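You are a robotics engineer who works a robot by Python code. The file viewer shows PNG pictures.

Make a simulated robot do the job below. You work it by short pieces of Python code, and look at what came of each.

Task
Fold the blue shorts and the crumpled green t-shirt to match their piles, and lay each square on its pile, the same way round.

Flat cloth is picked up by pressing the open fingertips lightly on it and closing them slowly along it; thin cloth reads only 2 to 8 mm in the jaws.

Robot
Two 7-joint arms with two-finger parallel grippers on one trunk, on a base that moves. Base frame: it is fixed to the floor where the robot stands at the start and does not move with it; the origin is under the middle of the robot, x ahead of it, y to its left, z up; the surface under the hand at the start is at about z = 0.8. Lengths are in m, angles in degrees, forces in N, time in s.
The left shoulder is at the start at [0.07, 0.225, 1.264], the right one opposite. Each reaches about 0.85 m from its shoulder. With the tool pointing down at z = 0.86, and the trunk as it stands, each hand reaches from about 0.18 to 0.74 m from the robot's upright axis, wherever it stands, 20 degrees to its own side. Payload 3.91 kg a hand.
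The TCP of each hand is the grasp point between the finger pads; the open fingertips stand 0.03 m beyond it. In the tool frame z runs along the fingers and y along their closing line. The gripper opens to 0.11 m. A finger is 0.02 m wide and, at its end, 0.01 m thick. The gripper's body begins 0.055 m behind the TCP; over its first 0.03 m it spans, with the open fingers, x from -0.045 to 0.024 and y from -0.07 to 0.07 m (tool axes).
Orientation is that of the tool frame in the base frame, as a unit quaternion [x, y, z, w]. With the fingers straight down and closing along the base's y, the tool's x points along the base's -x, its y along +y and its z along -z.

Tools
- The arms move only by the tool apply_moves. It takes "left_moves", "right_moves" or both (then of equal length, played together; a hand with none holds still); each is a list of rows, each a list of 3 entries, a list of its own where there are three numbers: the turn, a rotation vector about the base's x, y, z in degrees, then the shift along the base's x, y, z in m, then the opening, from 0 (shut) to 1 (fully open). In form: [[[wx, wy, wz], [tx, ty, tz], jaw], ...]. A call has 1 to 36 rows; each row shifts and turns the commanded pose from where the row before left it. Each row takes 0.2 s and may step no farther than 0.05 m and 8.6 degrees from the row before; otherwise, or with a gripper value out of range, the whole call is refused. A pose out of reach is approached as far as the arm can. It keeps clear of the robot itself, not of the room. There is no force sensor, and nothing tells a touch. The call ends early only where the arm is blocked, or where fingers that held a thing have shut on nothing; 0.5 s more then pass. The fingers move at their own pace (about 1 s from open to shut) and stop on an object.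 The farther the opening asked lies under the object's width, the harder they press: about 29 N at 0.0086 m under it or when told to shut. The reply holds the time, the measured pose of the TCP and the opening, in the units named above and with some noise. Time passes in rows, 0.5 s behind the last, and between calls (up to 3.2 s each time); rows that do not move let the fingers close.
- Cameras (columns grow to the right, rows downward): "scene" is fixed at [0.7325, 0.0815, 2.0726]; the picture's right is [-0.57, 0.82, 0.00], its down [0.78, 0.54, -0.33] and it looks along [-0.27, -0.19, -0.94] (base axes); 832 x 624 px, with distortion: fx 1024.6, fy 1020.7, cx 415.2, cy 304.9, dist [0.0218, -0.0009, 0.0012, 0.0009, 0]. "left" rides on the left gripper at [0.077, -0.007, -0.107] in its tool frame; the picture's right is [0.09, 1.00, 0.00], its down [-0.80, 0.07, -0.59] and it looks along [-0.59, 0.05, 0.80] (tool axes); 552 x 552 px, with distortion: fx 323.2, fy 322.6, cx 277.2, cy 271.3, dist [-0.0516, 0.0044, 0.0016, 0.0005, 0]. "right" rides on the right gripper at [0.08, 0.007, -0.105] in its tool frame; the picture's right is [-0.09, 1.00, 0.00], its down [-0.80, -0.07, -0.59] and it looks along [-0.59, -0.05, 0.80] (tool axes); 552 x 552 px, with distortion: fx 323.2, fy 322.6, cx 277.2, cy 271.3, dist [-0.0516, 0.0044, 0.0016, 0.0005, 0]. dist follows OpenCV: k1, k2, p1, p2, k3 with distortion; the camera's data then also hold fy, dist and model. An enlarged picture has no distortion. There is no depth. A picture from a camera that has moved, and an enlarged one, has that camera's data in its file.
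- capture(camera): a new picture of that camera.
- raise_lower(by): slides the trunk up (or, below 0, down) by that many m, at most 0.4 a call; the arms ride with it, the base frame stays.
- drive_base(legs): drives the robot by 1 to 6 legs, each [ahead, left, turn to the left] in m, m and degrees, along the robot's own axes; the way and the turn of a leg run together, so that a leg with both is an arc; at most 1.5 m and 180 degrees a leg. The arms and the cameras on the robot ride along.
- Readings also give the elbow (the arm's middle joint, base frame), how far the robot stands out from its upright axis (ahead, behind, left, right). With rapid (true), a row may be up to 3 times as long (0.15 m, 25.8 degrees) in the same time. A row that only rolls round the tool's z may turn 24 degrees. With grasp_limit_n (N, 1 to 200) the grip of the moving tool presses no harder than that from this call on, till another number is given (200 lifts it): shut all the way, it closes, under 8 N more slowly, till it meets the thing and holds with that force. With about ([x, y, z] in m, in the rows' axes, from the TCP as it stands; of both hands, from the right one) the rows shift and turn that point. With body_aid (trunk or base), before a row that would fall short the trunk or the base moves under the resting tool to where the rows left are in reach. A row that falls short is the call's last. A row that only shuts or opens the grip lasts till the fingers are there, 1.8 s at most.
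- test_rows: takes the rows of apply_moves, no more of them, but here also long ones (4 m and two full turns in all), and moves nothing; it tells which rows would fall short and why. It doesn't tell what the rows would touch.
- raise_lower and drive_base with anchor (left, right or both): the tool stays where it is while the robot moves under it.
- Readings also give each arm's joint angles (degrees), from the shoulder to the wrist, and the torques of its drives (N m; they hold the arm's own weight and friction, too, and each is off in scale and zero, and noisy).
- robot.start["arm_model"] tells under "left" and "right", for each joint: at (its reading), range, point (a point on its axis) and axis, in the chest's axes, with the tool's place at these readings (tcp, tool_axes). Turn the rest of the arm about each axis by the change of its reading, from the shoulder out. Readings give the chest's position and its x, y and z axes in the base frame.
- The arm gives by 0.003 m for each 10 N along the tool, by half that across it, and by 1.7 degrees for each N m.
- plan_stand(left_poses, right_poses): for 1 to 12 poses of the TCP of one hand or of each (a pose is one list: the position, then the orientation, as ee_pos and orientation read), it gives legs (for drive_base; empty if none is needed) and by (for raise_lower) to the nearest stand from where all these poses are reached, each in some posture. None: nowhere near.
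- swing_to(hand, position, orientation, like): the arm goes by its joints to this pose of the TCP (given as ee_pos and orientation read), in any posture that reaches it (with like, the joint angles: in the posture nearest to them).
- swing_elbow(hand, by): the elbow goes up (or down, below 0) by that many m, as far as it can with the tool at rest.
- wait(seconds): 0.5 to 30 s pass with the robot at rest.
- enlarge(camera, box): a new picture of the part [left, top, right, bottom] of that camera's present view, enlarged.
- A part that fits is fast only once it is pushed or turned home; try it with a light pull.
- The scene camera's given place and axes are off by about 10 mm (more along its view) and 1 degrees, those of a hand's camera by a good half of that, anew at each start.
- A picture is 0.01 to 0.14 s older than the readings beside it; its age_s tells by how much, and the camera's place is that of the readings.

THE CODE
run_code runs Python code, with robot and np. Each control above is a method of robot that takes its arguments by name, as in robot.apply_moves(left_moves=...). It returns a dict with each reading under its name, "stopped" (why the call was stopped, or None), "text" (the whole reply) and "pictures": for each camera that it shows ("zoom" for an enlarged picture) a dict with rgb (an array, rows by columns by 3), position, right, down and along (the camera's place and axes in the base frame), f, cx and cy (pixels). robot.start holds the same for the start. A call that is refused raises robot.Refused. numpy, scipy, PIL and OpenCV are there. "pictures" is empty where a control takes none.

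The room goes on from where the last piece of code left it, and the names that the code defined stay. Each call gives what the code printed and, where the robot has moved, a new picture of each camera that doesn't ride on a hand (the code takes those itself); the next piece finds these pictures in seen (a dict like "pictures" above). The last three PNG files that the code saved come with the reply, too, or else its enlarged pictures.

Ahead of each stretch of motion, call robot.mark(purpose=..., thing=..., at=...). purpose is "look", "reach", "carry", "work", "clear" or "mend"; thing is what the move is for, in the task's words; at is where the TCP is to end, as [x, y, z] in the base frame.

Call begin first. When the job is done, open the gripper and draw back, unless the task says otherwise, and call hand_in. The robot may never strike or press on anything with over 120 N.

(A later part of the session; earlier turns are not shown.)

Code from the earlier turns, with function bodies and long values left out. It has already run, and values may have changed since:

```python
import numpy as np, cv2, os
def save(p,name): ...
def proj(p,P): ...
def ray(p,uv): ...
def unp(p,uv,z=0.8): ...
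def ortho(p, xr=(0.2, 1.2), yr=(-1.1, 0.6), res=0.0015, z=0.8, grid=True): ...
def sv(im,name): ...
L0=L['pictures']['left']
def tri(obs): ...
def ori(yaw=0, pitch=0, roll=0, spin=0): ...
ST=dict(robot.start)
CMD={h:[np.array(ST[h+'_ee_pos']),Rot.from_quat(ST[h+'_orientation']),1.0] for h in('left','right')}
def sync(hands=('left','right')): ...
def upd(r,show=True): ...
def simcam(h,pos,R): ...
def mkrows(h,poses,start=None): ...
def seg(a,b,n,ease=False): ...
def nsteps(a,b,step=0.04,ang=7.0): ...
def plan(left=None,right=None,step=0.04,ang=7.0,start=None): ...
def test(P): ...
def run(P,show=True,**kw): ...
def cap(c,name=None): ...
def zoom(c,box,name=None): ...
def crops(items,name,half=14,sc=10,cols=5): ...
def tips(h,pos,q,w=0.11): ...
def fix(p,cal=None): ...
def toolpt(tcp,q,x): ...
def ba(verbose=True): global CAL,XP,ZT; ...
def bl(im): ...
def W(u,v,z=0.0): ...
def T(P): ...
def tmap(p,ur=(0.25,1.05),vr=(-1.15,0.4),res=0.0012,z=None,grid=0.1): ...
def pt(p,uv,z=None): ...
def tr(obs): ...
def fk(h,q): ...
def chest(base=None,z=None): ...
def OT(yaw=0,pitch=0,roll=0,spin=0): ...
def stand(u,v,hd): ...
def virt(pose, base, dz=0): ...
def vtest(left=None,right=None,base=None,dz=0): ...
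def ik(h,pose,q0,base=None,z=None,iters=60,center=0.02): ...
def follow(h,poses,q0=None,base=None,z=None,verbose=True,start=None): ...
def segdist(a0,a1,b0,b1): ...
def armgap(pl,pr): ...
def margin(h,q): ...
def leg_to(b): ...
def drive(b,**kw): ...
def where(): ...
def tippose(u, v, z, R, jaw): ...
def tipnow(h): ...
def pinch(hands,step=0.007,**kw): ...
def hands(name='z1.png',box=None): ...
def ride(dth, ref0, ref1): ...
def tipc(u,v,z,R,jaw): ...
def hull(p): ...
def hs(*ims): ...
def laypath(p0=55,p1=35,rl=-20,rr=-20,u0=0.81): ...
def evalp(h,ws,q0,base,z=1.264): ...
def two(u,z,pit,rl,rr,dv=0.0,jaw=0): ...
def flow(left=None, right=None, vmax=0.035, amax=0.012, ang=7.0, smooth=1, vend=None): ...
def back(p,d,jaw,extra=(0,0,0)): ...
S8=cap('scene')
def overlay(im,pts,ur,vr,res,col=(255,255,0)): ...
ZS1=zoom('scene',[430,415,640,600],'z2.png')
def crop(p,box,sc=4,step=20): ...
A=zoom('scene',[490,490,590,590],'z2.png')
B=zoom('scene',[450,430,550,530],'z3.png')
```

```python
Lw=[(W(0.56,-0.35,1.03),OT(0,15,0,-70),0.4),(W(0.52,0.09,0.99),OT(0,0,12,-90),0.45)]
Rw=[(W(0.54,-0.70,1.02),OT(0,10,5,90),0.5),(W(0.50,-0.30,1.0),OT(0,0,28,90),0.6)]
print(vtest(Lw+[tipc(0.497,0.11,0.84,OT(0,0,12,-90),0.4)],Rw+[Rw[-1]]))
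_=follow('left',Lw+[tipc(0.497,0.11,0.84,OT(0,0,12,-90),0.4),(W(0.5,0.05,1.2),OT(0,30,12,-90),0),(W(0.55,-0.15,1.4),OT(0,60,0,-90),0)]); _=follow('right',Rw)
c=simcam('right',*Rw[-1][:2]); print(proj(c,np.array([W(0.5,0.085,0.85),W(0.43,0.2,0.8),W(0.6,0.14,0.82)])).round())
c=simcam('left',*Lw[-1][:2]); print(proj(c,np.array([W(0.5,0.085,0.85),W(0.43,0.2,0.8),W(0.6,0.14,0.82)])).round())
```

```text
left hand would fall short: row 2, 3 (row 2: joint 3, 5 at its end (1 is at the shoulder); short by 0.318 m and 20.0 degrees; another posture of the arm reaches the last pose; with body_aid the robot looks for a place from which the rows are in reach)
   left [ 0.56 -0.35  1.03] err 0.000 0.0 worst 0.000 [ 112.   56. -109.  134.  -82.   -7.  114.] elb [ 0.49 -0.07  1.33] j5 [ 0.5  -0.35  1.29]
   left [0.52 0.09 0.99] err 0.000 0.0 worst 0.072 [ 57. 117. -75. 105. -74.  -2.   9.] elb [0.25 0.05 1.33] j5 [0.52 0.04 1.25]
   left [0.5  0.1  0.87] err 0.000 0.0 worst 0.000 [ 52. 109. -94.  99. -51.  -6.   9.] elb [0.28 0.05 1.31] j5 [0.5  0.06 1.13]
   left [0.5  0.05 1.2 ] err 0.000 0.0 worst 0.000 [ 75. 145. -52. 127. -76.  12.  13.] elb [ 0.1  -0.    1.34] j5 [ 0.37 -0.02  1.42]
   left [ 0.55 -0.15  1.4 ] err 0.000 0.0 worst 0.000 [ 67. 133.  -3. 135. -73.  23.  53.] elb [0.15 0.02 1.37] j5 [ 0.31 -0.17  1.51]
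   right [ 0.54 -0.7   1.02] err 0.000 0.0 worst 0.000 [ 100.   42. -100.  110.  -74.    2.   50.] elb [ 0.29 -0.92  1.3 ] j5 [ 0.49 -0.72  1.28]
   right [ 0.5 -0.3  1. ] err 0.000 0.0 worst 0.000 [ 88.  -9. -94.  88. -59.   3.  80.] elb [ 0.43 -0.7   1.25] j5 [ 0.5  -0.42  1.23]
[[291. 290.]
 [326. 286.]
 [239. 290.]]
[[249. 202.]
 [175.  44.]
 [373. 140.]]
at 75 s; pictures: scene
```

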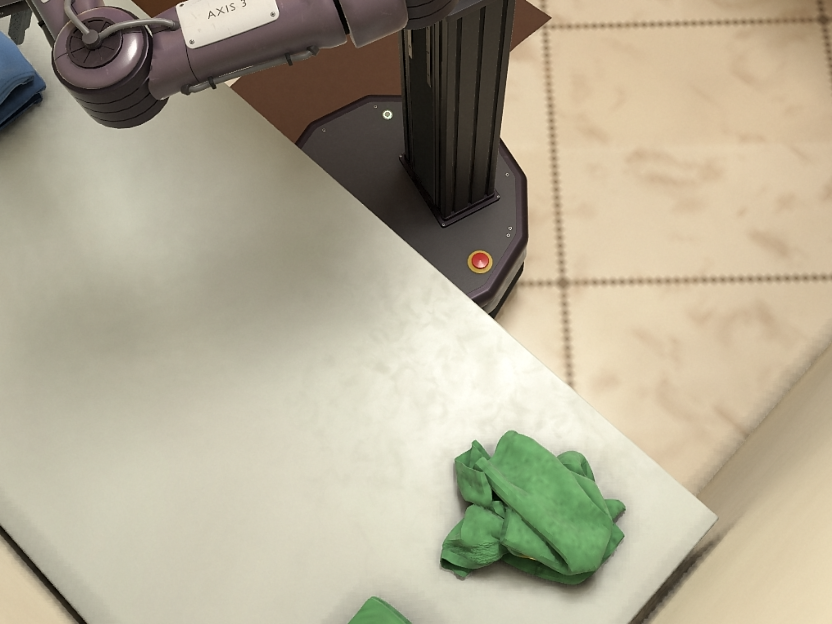

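```python
b4=stand(0.04,-0.27,6)
Lh=(W(0.52,0.085,0.99),OT(0,0,12,-90),0.45); Rh=(W(0.50,-0.17,0.99),OT(0,0,25,90),0.6)
Lv=(W(0.58,-0.40,1.02),OT(-8,12,0,-90),0.4); Rv=(W(0.54,-0.72,1.01),OT(-8,12,5,90),0.5)
print([T(virt(p,b4)[0]).round(2) for p in(Lh,Rh)])
print(vtest([Lv,virt(Lh,b4),virt(tipc(0.497,0.11,0.84,OT(0,0,12,-90),0.4),b4)],[Rv,virt(Rh,b4),virt(Rh,b4)]))
o=follow('left',[Lv,virt(Lh,b4)]); _=follow('left',[Lh,tipc(0.497,0.11,0.84,OT(0,0,12,-90),0.4),(W(0.5,0.03,1.2),OT(0,30,5,-90),0),(W(0.55,-0.1,1.4),OT(0,60,0,-90),0)],q0=o[-1][0],base=b4,z=1.264)
o=follow('right',[Rv,virt(Rh,b4)])
c=simcam('right',*Rh[:2]); print(proj(c,np.array([W(0.5,0.085,0.85),W(0.43,0.2,0.8),W(0.6,0.14,0.82)])).round())
```

```text
[array([ 0.7 , -0.3 ,  0.99]), array([ 0.59, -0.53,  0.99])]
every row is in reach
   left [ 0.58 -0.4   1.02] err 0.000 0.0 worst 0.000 [ 104.   47. -103.  124.  -82.   -6.   85.] elb [ 0.52 -0.11  1.31] j5 [ 0.53 -0.39  1.28]
   left [ 0.7  -0.3   0.99] err 0.000 0.0 worst 0.000 [ 106.   44. -117.   92.  -82.    2.   40.] elb [ 0.53 -0.13  1.32] j5 [ 0.68 -0.36  1.25]
   left [0.52 0.08 0.99] err 0.000 0.0 worst 0.000 [ 107.   44. -117.   91.  -82.    2.   39.] elb [0.29 0.18 1.32] j5 [0.52 0.03 1.25]
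   left [0.5  0.1  0.87] err 0.000 0.0 worst 0.000 [  94.   45. -122.   89.  -68.   -6.   38.] elb [0.29 0.18 1.27] j5 [0.5  0.06 1.13]
   left [0.5  0.03 1.2 ] err 0.000 0.0 worst 0.000 [ 138.   59. -111.  121.  -82.    4.   55.] elb [0.18 0.22 1.39] j5 [0.36 0.   1.43]
   left [ 0.55 -0.1   1.4 ] err 0.000 0.0 worst 0.000 [147.  40. -99. 111. -76.  -4.  67.] elb [0.2  0.15 1.47] j5 [ 0.32 -0.1   1.54]
   right [ 0.54 -0.72  1.01] err 0.000 0.0 worst 0.000 [  99.   46. -101.  111.  -73.   -3.   56.] elb [ 0.28 -0.93  1.3 ] j5 [ 0.49 -0.74  1.27]
   right [ 0.59 -0.53  0.99] err 0.000 0.0 worst 0.000 [ 88.  24. -94.  97. -61.   2.  79.] elb [ 0.36 -0.86  1.26] j5 [ 0.54 -0.63  1.23]
[[289. 271.]
 [332. 275.]
 [224. 276.]]
at 75 s; pictures: scene
```

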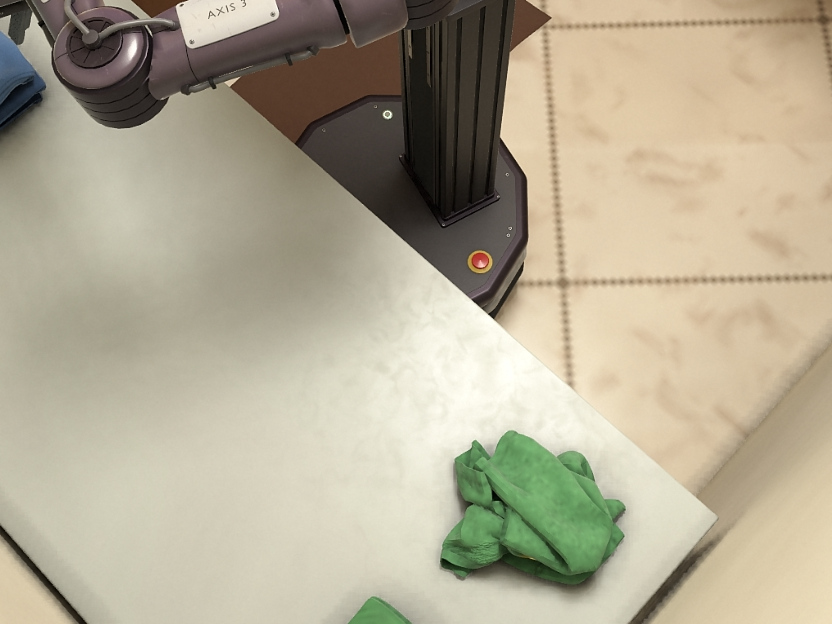

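```python
Rh=(W(0.50,-0.17,1.0),OT(0,0,30,90),0.6)
robot.mark(purpose='reach',thing='green t-shirt',at=W(0.497,0.11,0.87).tolist())
P=flow([Lv,virt(Lh,b4)],[Rv,virt(Rh,b4)],vmax=0.045,amax=0.02,ang=8); r=test(P)
if 'every row' in r['text']:
    r=run(P,show=False)
    if not r['stopped']:
        drive(b4); where(); L5,R5=hands()
        ZR5=zoom('right',[200,190,360,350],'z2.png')
        sv(crop(L5,(100,0,460,300),2.8),'z3.png')
```

```text
every row is in reach
t 80.7 stopped None base [-0.0059, -0.2691, -3.9] chest [0.0017, -0.2702, 1.2659]
  left [0.5287, -0.0051, 0.9893] [0.761, 0.641, 0.079, -0.068] w 0.0486 q [114.6, 40.6, -129.1, 94.7, -74.6, 7.8, 43.4] elb [0.314, 0.117, 1.354]
  right [0.4661, -0.2556, 0.9992] [-0.623, 0.739, 0.166, 0.199] w 0.0661 q [85.8, 28.7, -91.4, 101.2, -57.8, 1.7, 77.7] elb [0.314, -0.645, 1.246]
stand [ 0.04  -0.266  0.   ] 5.8 out [0.57, 0.26, 0.49, 0.41]
left [0.522  0.0842 0.9893] cmd [0.522  0.0842 0.9893] w 0.0486 elb [0.29 0.17 1.35] tq [15.02, -2.9, 7.31, -2.81, -0.24, -0.03, -0.02]
right [ 0.5025 -0.1733  0.9992] cmd [ 0.5025 -0.1733  0.9992] w 0.0661 elb [ 0.42 -0.58  1.25] tq [14.38, 0.82, 9.08, 0.06, 0.94, 0.09, 0.1]
at 81 s; pictures: scene, z1.png, z2.png, z3.png
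```

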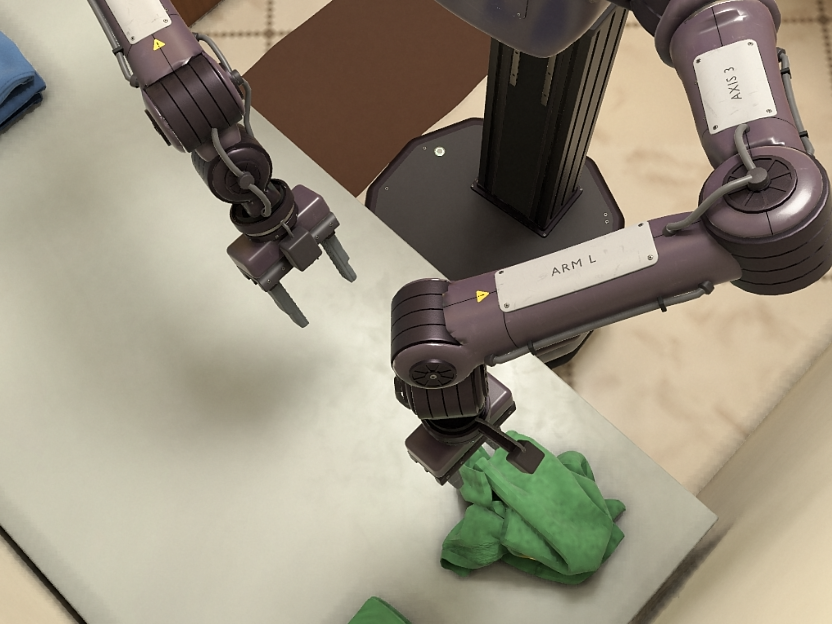

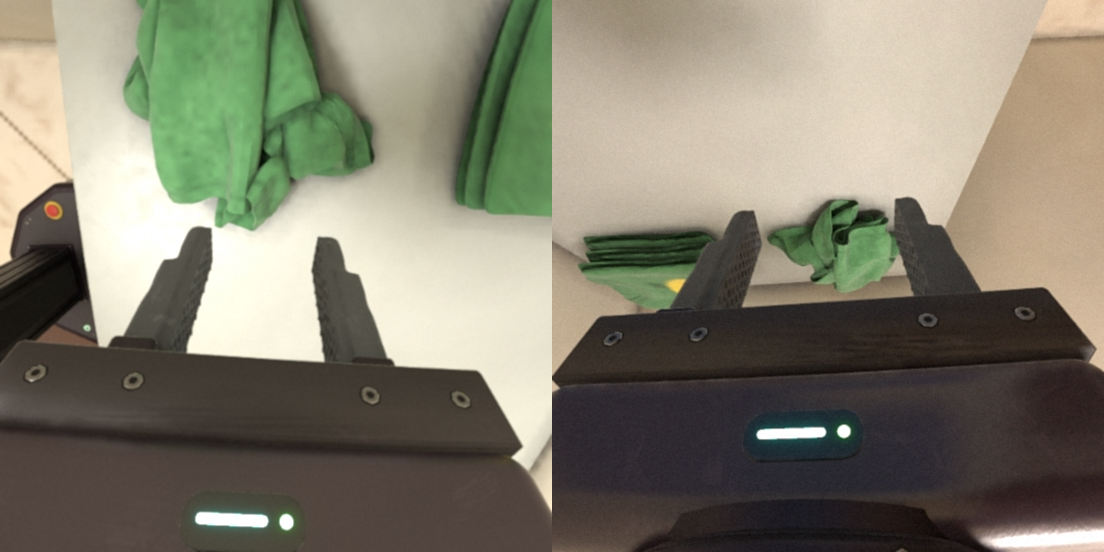

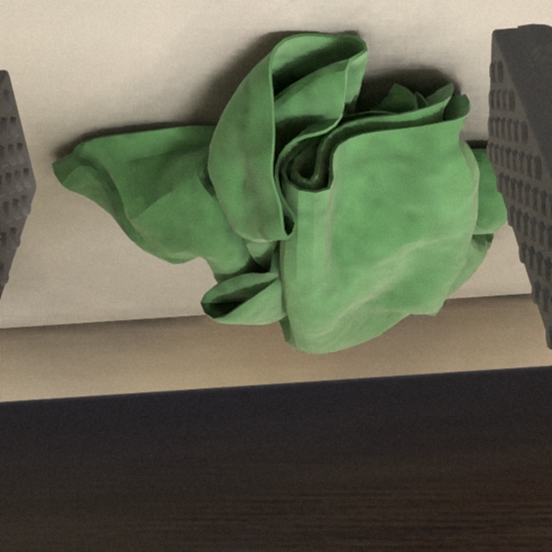

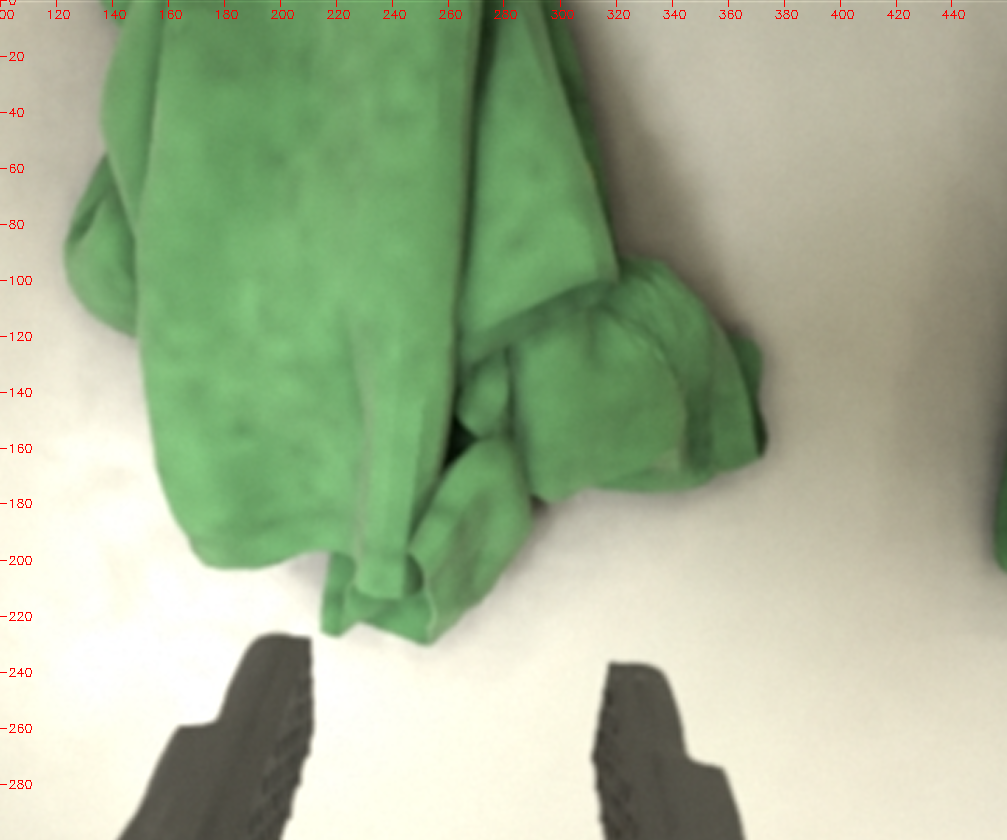

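```python
ZH=zoom('right',[265,192,345,272]); sv(cv2.resize(ZH['rgb'],None,fx=1.8,fy=1.8,interpolation=cv2.INTER_CUBIC),'z1.png')
ZP=zoom('right',[20,190,180,350]); sv(cv2.resize(ZP['rgb'][::-1,::-1],None,fx=1.8,fy=1.8,interpolation=cv2.INTER_CUBIC),'z2.png')
ZL5=zoom('left',[190,130,310,250]); ZL6=zoom('left',[250,70,390,210]); sv(hs(ZL5['rgb'],ZL6['rgb']),'z3.png')
```

```text
at 81 s; pictures: z1.png, z2.png, z3.png
```

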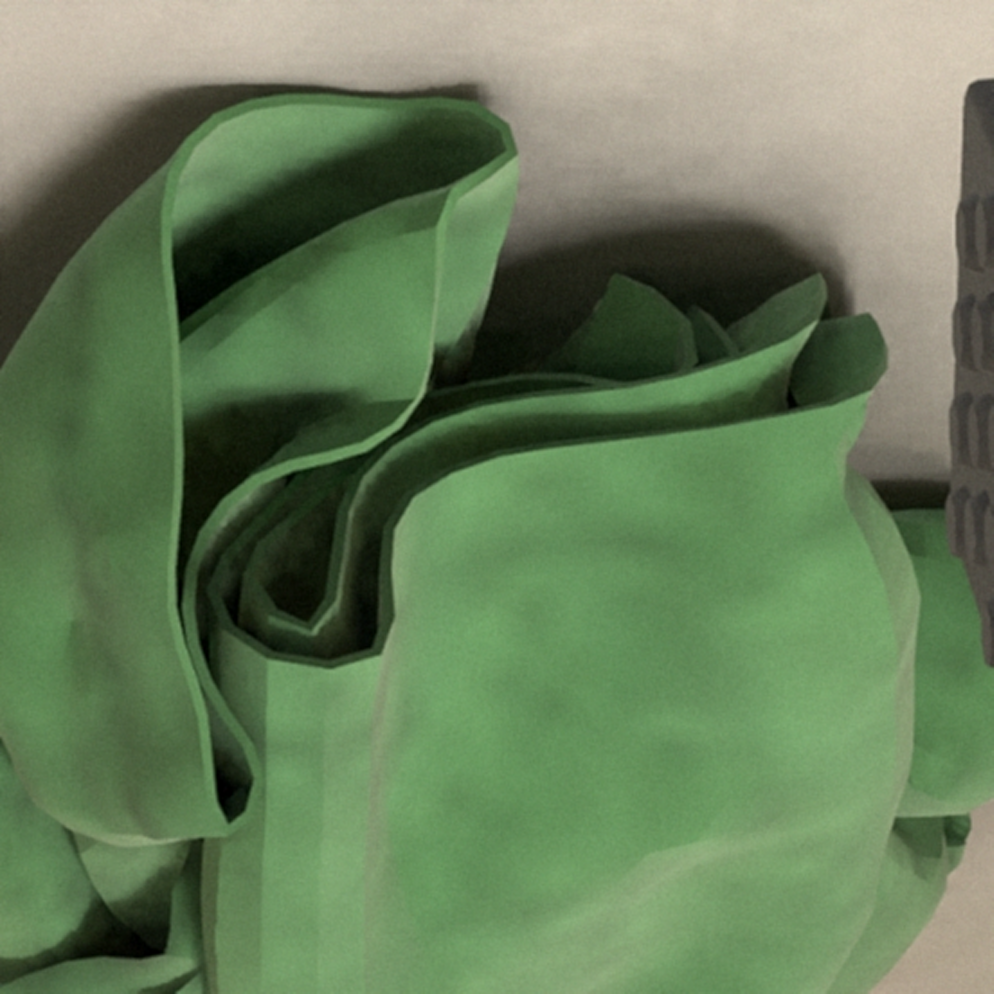

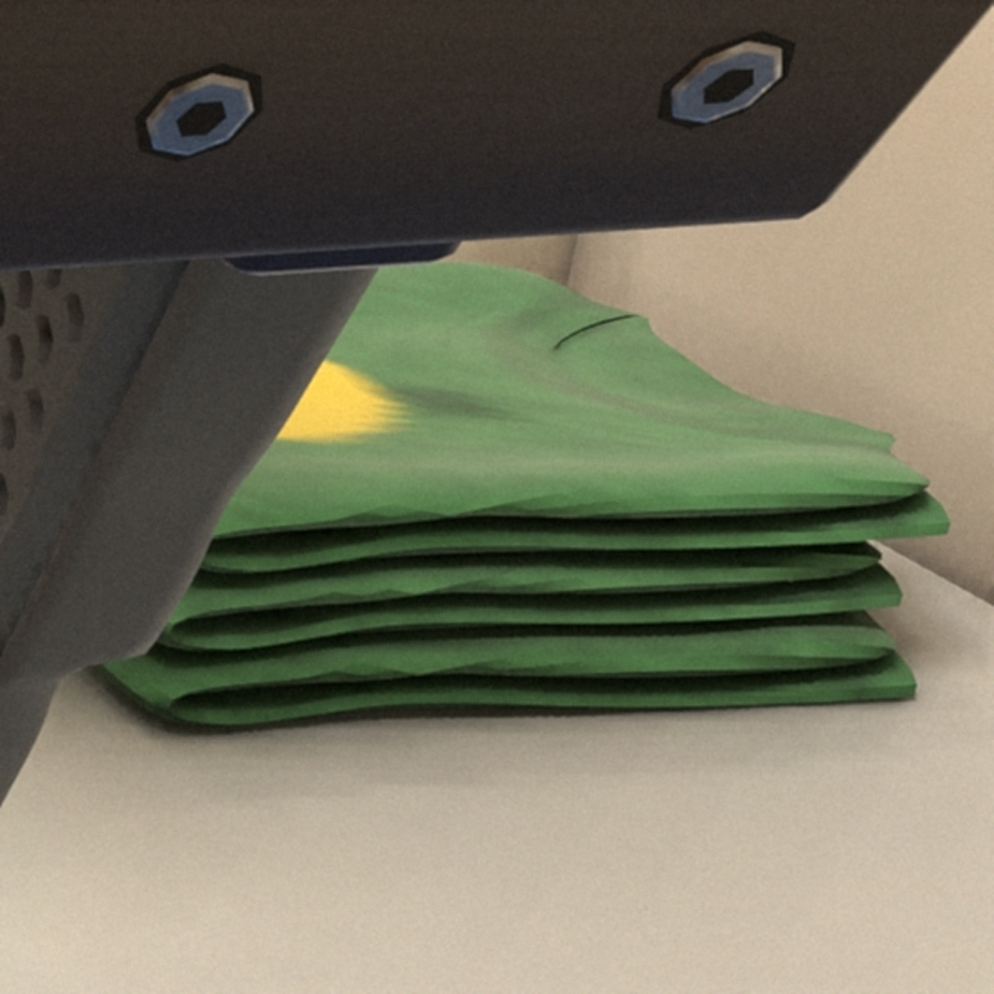

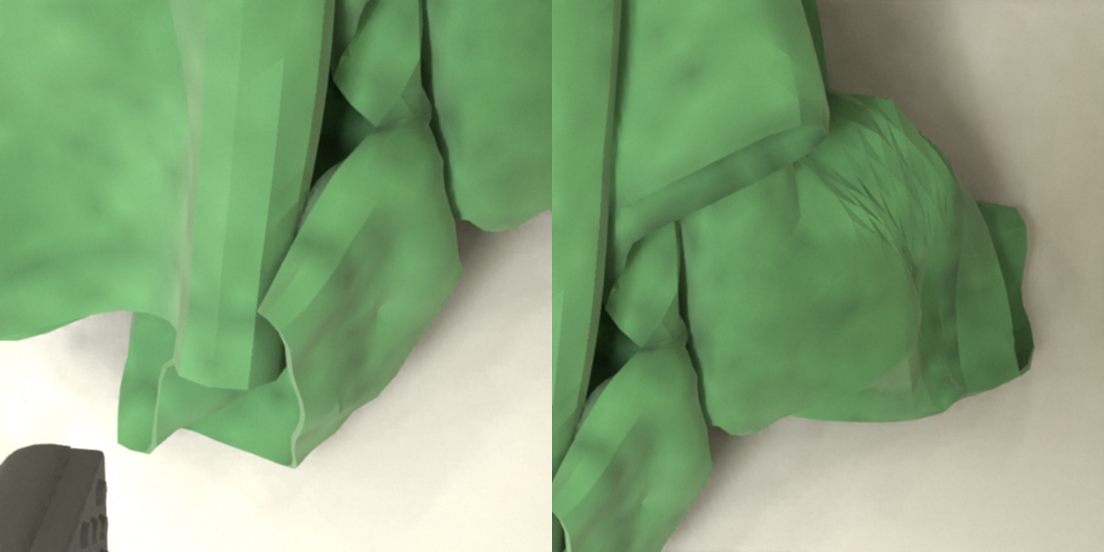

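```python
print('far lobe corner right',tr([(ZS1,(97,500)),(ZL6,(479,365)),(ZR5,(54,163))]))
print('far lobe corner left',tr([(ZS1,(180,548)),(ZL6,(467,208))]))
print('far lobe hump',tr([(ZS1,(205,305)),(ZL6,(165,432))]))
print('E1',tr([(ZS1,(245,193)),(ZL5,(260,311)),(ZH,(128,461))]))
print('E2',tr([(ZS1,(215,85)),(ZL5,(120,442)),(ZH,(270,58))]),tr([(ZS1,(203,93)),(ZL5,(152,452)),(ZH,(249,106))]))
print('cuff far-bottom',tr([(ZS1,(143,152)),(ZL5,(296,466))]))
print('hem under',pt(ZH,[[344,153]],0.803),'hem near end',tr([(ZS1,(335,52)),(ZH,(485,178))]))
print('ridge',tr([(ZS1,(238,145)),(ZL5,(180,370)),(ZH,(211,362))]))
Z=zoom('scene',[435,490,515,585]); Z2=zoom('right',[205,215,285,295]); Z3=zoom('left',[300,85,385,185])
sv(hs(Z['rgb'],Z3['rgb']),'z1.png'); save(Z2,'z2.png')
```

```text
far lobe corner right (array([0.6122, 0.1297, 0.8093]), [[-3.2, -1.9], [-5.8, -6.7], [-2.6, 1.1]])
far lobe corner left (array([0.6038, 0.1623, 0.8094]), [[-3.6, -2.2], [-0.1, -7.2]])
far lobe hump (array([0.5397, 0.1134, 0.8501]), [[-1.9, -3.2], [2.2, -6.1]])
E1 (array([0.5056, 0.099 , 0.8692]), [[-3.7, 1.5], [-0.6, -2.8], [5.7, 1.0]])
E2 (array([0.4729, 0.057 , 0.8064]), [[-5.5, 0.2], [-1.2, -6.0], [6.1, 2.1]]) (array([0.4795, 0.0577, 0.816 ]), [[-3.3, 0.6], [-8.6, -3.8], [-4.2, 0.8]])
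cuff far-bottom (array([0.5113, 0.0584, 0.8227]), [[-0.1, 0.7], [-1.1, 0.7]])
hem under [[0.4584 0.0958 0.803 ]] hem near end (array([0.433 , 0.0836, 0.8192]), [[1.5, -1.7], [-4.3, -0.4]])
ridge (array([0.4905, 0.0847, 0.8556]), [[0.6, -1.6], [-4.9, -2.1], [-7.3, -0.3]])
at 81 s; pictures: z1.png, z2.png
```

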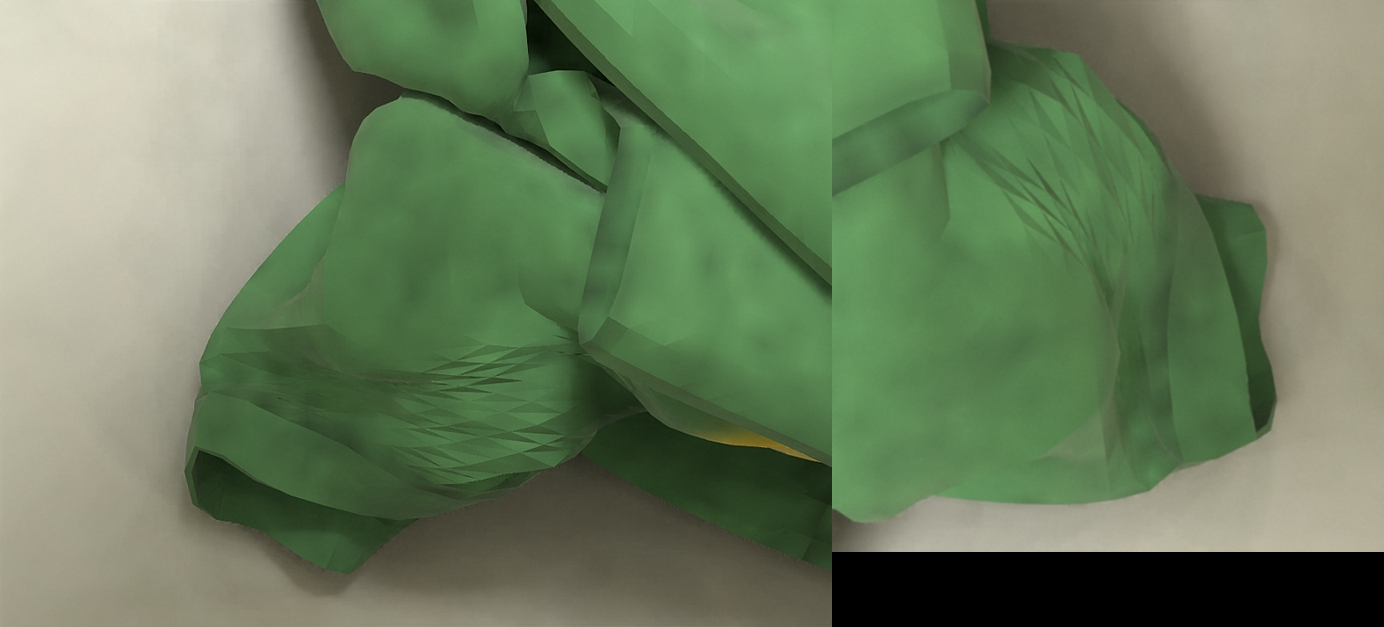

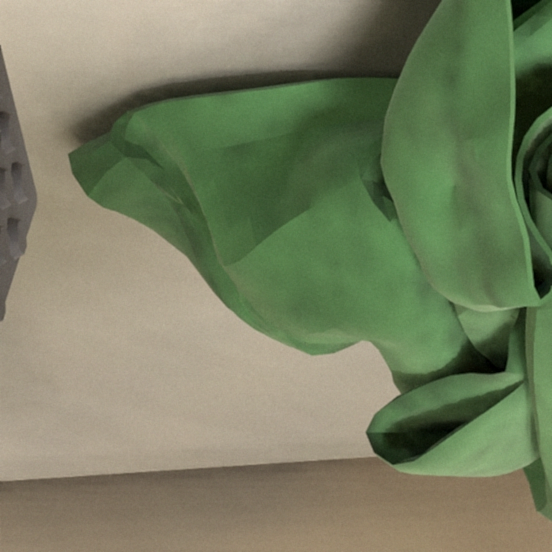

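```python
print('seam',tr([(Z,(262,262)),(Z2,(250,90))]),pt(Z,[[215,335],[262,262],[335,190]],0.808).tolist())
Jw=0.036/0.11; RG=OT(-6,0,0,0)
Lw=[tipc(0.566,0.098,0.875,RG,Jw),tipc(0.566,0.103,0.84,RG,Jw),tipc(0.565,0.117,0.815,RG,Jw),tipc(0.565,0.118,0.8008,RG,Jw)]
print(vtest(Lw)); _=follow('left',Lw)
P=flow([Lw[0]],vmax=0.035,amax=0.015,ang=8); print(len(P['left']))
robot.mark(purpose='reach',thing='green t-shirt',at=Lw[-1][0].tolist())
run(P,show=False); where(); a,b=hands()
```

```text
seam (array([0.5709, 0.114 , 0.805 ]), [[12.7, -8.4], [-13.0, -1.7]]) [[0.5898, 0.1165, 0.808], [0.574, 0.1136, 0.808], [0.5549, 0.1144, 0.808]]
every row is in reach
   left [0.57 0.1  0.9 ] err 0.000 0.0 worst 0.000 [  93.   41. -115.   72.  -69.    9.  110.] elb [0.31 0.17 1.27] j5 [0.56 0.09 1.17]
   left [0.57 0.1  0.87] err 0.000 0.0 worst 0.000 [  89.   39. -116.   68.  -65.    8.  109.] elb [0.31 0.17 1.25] j5 [0.56 0.09 1.13]
   left [0.56 0.12 0.84] err 0.000 0.0 worst 0.000 [  86.   39. -116.   64.  -62.    9.  107.] elb [0.31 0.17 1.24] j5 [0.56 0.11 1.11]
   left [0.57 0.12 0.83] err 0.000 0.0 worst 0.000 [  84.   38. -116.   62.  -61.    9.  106.] elb [0.31 0.16 1.23] j5 [0.56 0.11 1.09]
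13
left [0.5666 0.0977 0.9054] cmd [0.566 0.098 0.905] w 0.0367 elb [0.3  0.17 1.27] tq [16.5, 0.08, 7.56, -1.74, 0.07, 0.05, 0.01]
right [ 0.5031 -0.1741  0.999 ] cmd [ 0.5025 -0.1733  0.9992] w 0.0661 elb [ 0.42 -0.58  1.25] tq [15.07, 0.3, 9.65, 0.44, 0.93, 0.02, 0.05]
at 84 s; pictures: scene, z1.png
```

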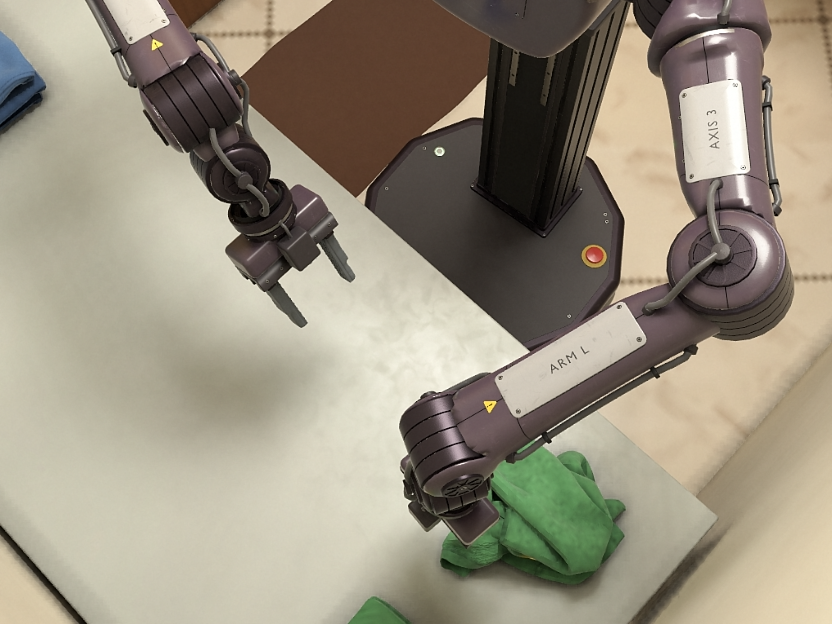

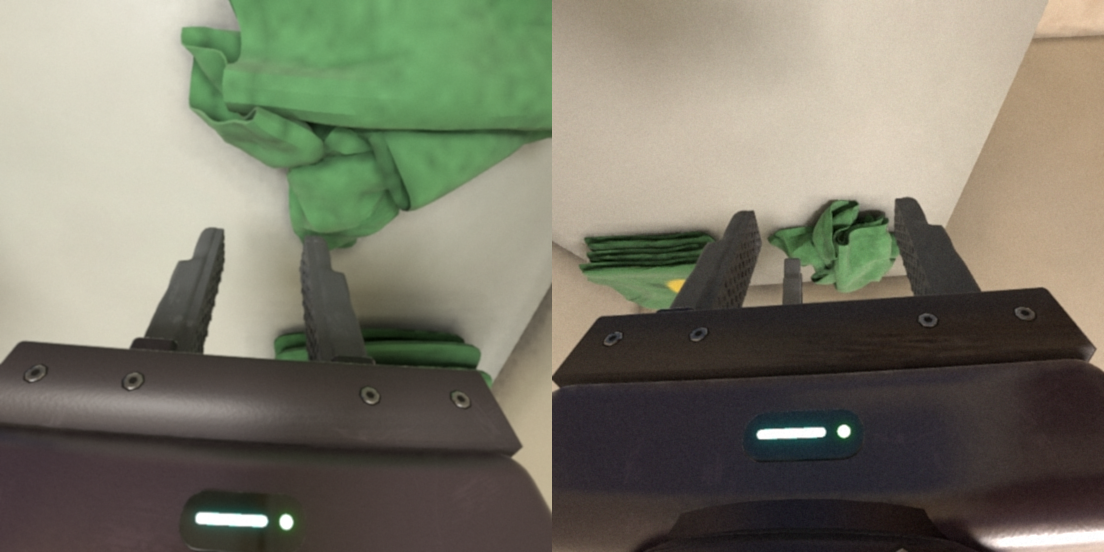

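```python
def pinch2(hs_,shift=None,step=0.007):
    # slow pinch; shift: per hand table-frame travel of the TCP while closing
    goal={h:(CMD[h][0]+(W(*shift[h]) if shift and h in shift else 0),CMD[h][1]) for h in hs_}
    for tries in range(3):
        w0={h:(CMD[h][2]*0.11 if tries==0 else ST[h+'_width']) for h in hs_}
        n=max(1,int(round((max(w0.values())-0.014)/step))); P={}
        for h in hs_:
            p0=CMD[h][0].copy(); p0[2]=goal[h][0][2]
            P[h]=[(p0+(goal[h][0]-p0)*i/n+[0,0,0.0002*(i%2)],goal[h][1],(min(w0[h],w0[h]*(1-i/n)+0.014*i/n))/0.11 if w0[h]>0.014 else 0) for i in range(1,n+1)]+[(goal[h][0],goal[h][1],0.0)]
        r=robot.apply_moves(**{h+'_moves':mkrows(h,P[h]) for h in P}); upd(r,False)
        if not r['stopped']:
            for h in hs_: CMD[h]=[goal[h][0],goal[h][1],0.0]
            return r
        print('stop:',r['stopped']); sync(hs_)
    return r
run(plan(Lw[1:],step=[0.02,0.012,0.007]),show=False); print(tipnow('left')); a=cap('left')
pinch2(('left',)); where(); A=zoom('left',[130,90,410,370]); B=zoom('right',[190,180,330,320]); sv(hs(a['rgb'],A['rgb'],B['rgb']),'z1.png')
```

```text
[0.5657 0.1174 0.8049]
left [0.5666 0.1182 0.8347] cmd [0.565  0.118  0.8308] w 0.0047 elb [0.31 0.16 1.24] tq [13.54, -0.24, 5.29, -0.53, 0.04, 0.56, -0.01]
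right [ 0.5027 -0.1743  0.9992] cmd [ 0.5025 -0.1733  0.9992] w 0.0661 elb [ 0.42 -0.58  1.25] tq [15.06, 0.33, 9.3, 0.74, 0.92, 0.04, 0.08]
at 92 s; pictures: scene, z1.png
```

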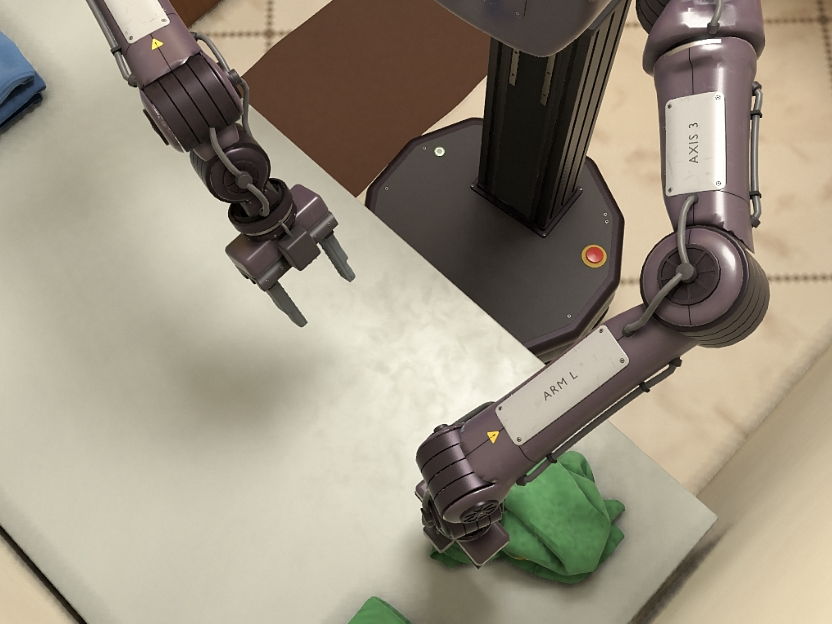

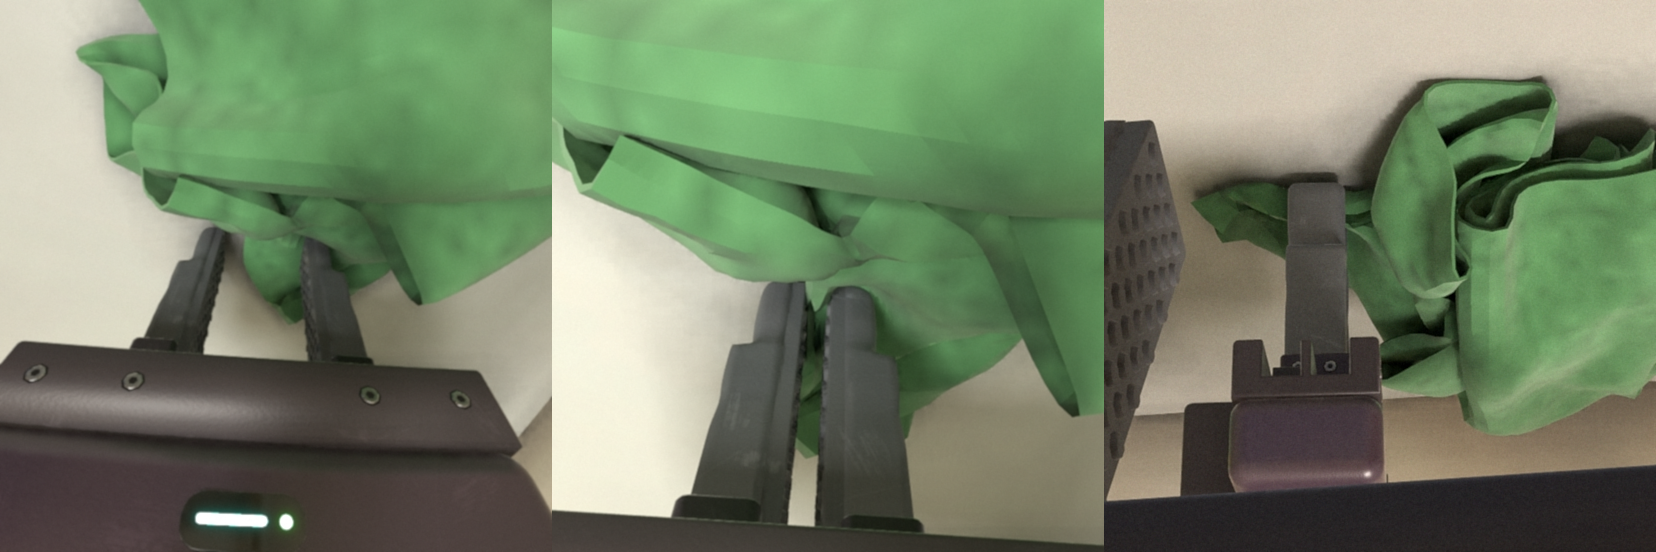

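```python
Lw=[tipc(0.56,0.118,0.90,OT(-6,3,0,0),0),tipc(0.55,0.11,1.08,OT(-6,22,0,-25),0),tipc(0.56,0.04,1.25,OT(-6,45,0,-60),0),tipc(0.60,-0.06,1.34,OT(-6,58,0,-90),0)]
Rw=[(W(0.51,-0.2,1.01),OT(0,0,34,90),0.6),(W(0.54,-0.28,1.05),OT(0,3,46,90),0.6),(W(0.56,-0.35,1.1),OT(-5,6,56,90),0.6),(W(0.56,-0.38,1.13),OT(-10,8,62,90),0.6)]
P=flow(Lw,Rw,vmax=0.035,amax=0.008,ang=8); print(len(P['left'])); r=test(P)
a=follow('left',Lw); c=follow('right',Rw)
if 'every row' in r['text']:
    robot.mark(purpose='work',thing='green t-shirt',at=Lw[-1][0].tolist())
    run(P,show=False); where(); a,b=hands()
```

```text
22
every row is in reach
   left [0.56 0.12 0.93] err 0.000 0.0 worst 0.000 [  96.   47. -114.   78.  -69.    7.  109.] elb [0.28 0.2  1.28] j5 [0.54 0.11 1.19]
   left [0.54 0.11 1.11] err 0.000 0.0 worst 0.000 [ 118.   67. -107.  104.  -75.    3.   91.] elb [0.18 0.25 1.32] j5 [0.44 0.12 1.35]
   left [0.54 0.04 1.27] err 0.000 0.0 worst 0.000 [132.  68. -97. 117. -75.  -0.  70.] elb [0.16 0.25 1.35] j5 [0.35 0.06 1.46]
   left [ 0.57 -0.06  1.36] err 0.000 0.0 worst 0.000 [136.  51. -95. 113. -71.  -7.  53.] elb [0.21 0.2  1.41] j5 [ 0.36 -0.03  1.5 ]
   right [ 0.51 -0.2   1.01] err 0.000 0.0 worst 0.000 [ 85.  36. -90. 103. -55.   5.  73.] elb [ 0.4  -0.61  1.24] j5 [ 0.5  -0.35  1.23]
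   right [ 0.54 -0.28  1.05] err 0.000 0.0 worst 0.000 [ 83.  55. -86. 108. -48.  17.  62.] elb [ 0.35 -0.69  1.24] j5 [ 0.51 -0.46  1.24]
   right [ 0.56 -0.35  1.1 ] err 0.000 0.0 worst 0.000 [ 81.  69. -82. 110. -41.  26.  59.] elb [ 0.29 -0.74  1.25] j5 [ 0.5  -0.55  1.25]
   right [ 0.56 -0.38  1.13] err 0.000 0.0 worst 0.000 [ 79.  78. -79. 114. -34.  29.  62.] elb [ 0.25 -0.76  1.26] j5 [ 0.47 -0.59  1.26]
left [ 0.5746 -0.0568  1.3567] cmd [ 0.5747 -0.0573  1.3559] w 0.0029 elb [0.2  0.2  1.42] tq [11.09, -2.71, 8.15, -4.98, 1.15, -0.65, -0.09]
right [ 0.5601 -0.3802  1.13  ] cmd [ 0.56 -0.38  1.13] w 0.0661 elb [ 0.25 -0.76  1.25] tq [9.63, 2.21, 9.16, 0.24, 1.49, 0.09, 0.18]
at 99 s; pictures: scene, z1.png
```

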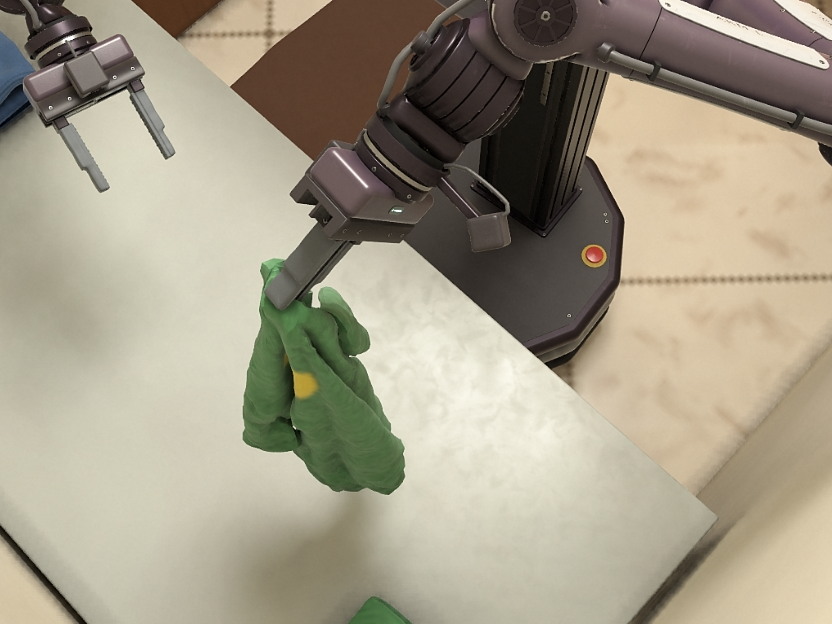

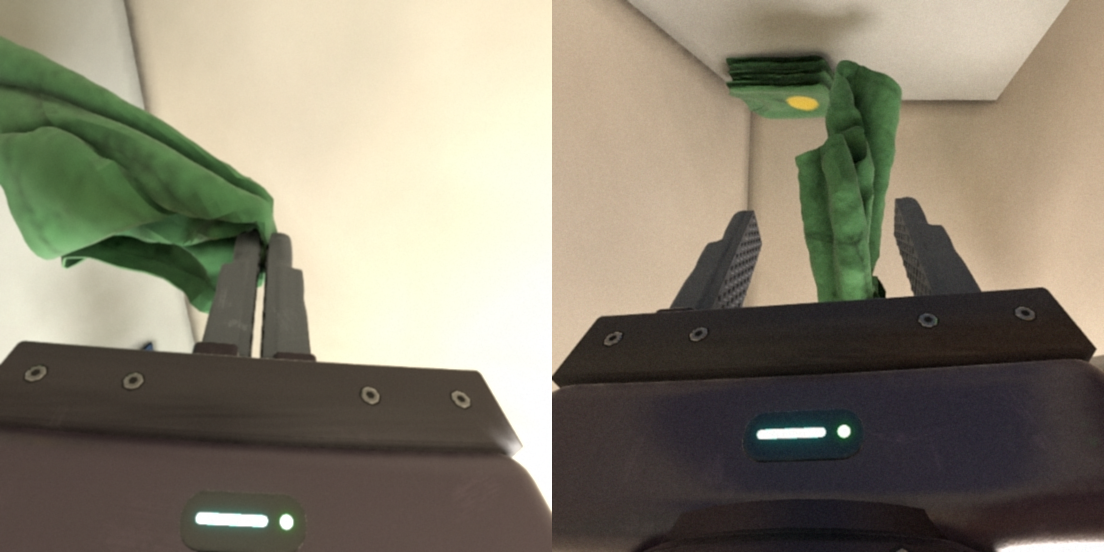

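```python
ZA=zoom('scene',[200,240,440,510],'z1.png')
ZB1=zoom('right',[160,50,420,310]); sv(cv2.resize(ZB1['rgb'][::-1,::-1],None,fx=1.7,fy=1.7,interpolation=cv2.INTER_CUBIC),'z2.png')
ZC=zoom('left',[0,30,300,330]); sv(cv2.resize(ZC['rgb'],None,fx=1.6,fy=1.6,interpolation=cv2.INTER_CUBIC),'z3.png')
print(robot.wait.__doc__ if hasattr(robot.wait,'__doc__') else '')
```

```text
None
at 100 s; pictures: z1.png, z2.png, z3.png
```

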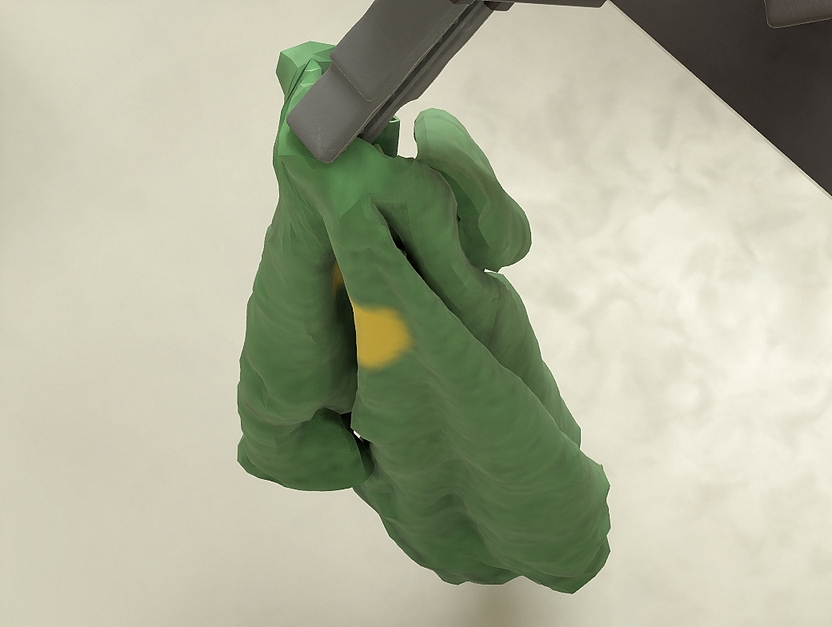

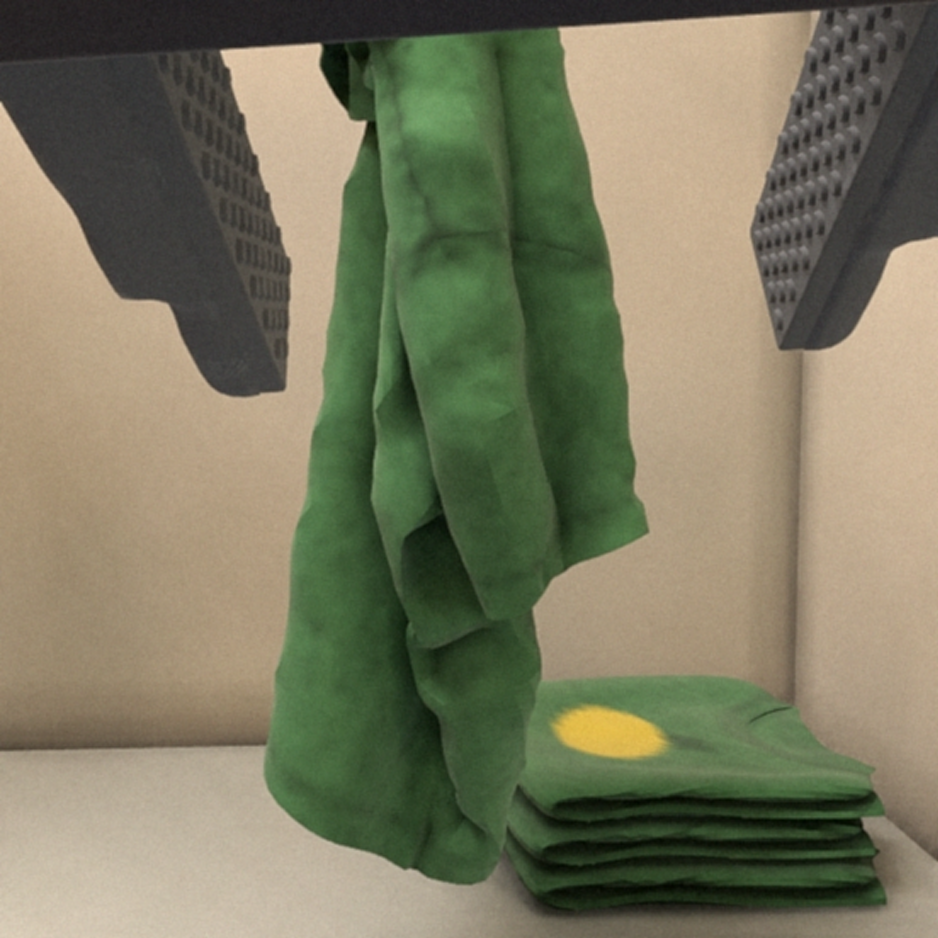

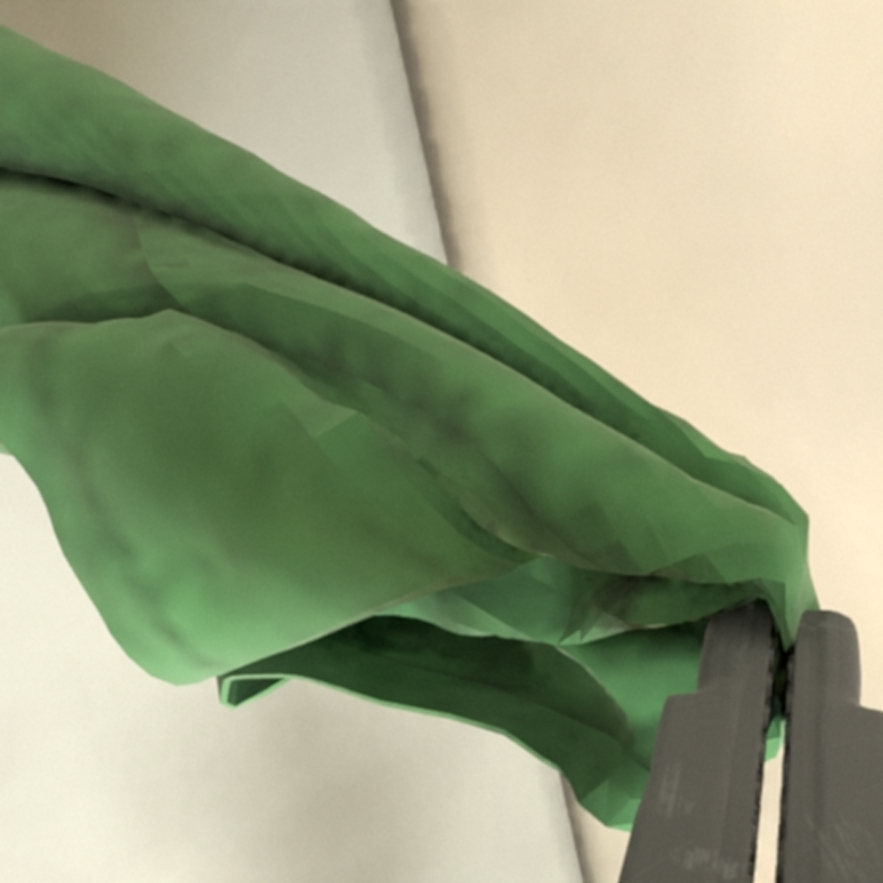

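```python
def onv(p,uv,v):
    p=fix(p); d=T(ray(p,np.array(uv,float).reshape(-1,2))); o=T(p['position']); return (o+d*((v-o[1])/d[:,1])[:,None]).round(4)
ZB2=zoom('right',[160,50,420,310]); ZC2=zoom('left',[0,30,300,330]); ZA2=zoom('scene',[200,240,440,510])
print('change',np.abs(ZB2['rgb'].astype(int)-ZB1['rgb']).mean())
jn=(292.2,412.8)
for v in(-0.07,-0.09,-0.11,-0.13): print(v,onv(ZB1,[jn],v))
print('neck pt',tr([(ZA,(398,120)),(ZC,(140,432))]))
print('cuff far corner',tr([(ZB1,(551-648/1.7,551-533/1.7)),(ZA,(362,484))]))
print('hem low',tr([(ZB1,(551-478/1.7,551-882/1.7)),(ZA,(465,585))]))
print('tips',tipnow('left'))
Z=zoom('right',[245,200,345,300]); sv(cv2.resize(Z['rgb'][::-1,::-1],None,fx=1.5,fy=1.5,interpolation=cv2.INTER_CUBIC),'z1.png')
```

```text
change 2.2534142424560666
-0.07 [[ 0.5947 -0.07    1.1412]]
-0.09 [[ 0.5917 -0.09    1.14  ]]
-0.11 [[ 0.5887 -0.11    1.1389]]
-0.13 [[ 0.5858 -0.13    1.1378]]
neck pt (array([ 0.554 , -0.0897,  1.2261]), [[0.3, 1.5], [0.0, 1.7]])
cuff far corner (array([ 0.67  , -0.052 ,  1.0266]), [[31.3, 2.1], [-43.9, 21.2]])
hem low (array([ 0.6399, -0.0058,  0.8729]), [[0.4, 0.0], [-0.4, 0.3]])
tips [ 0.5999 -0.0594  1.3408]
at 100 s; pictures: z1.png
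```

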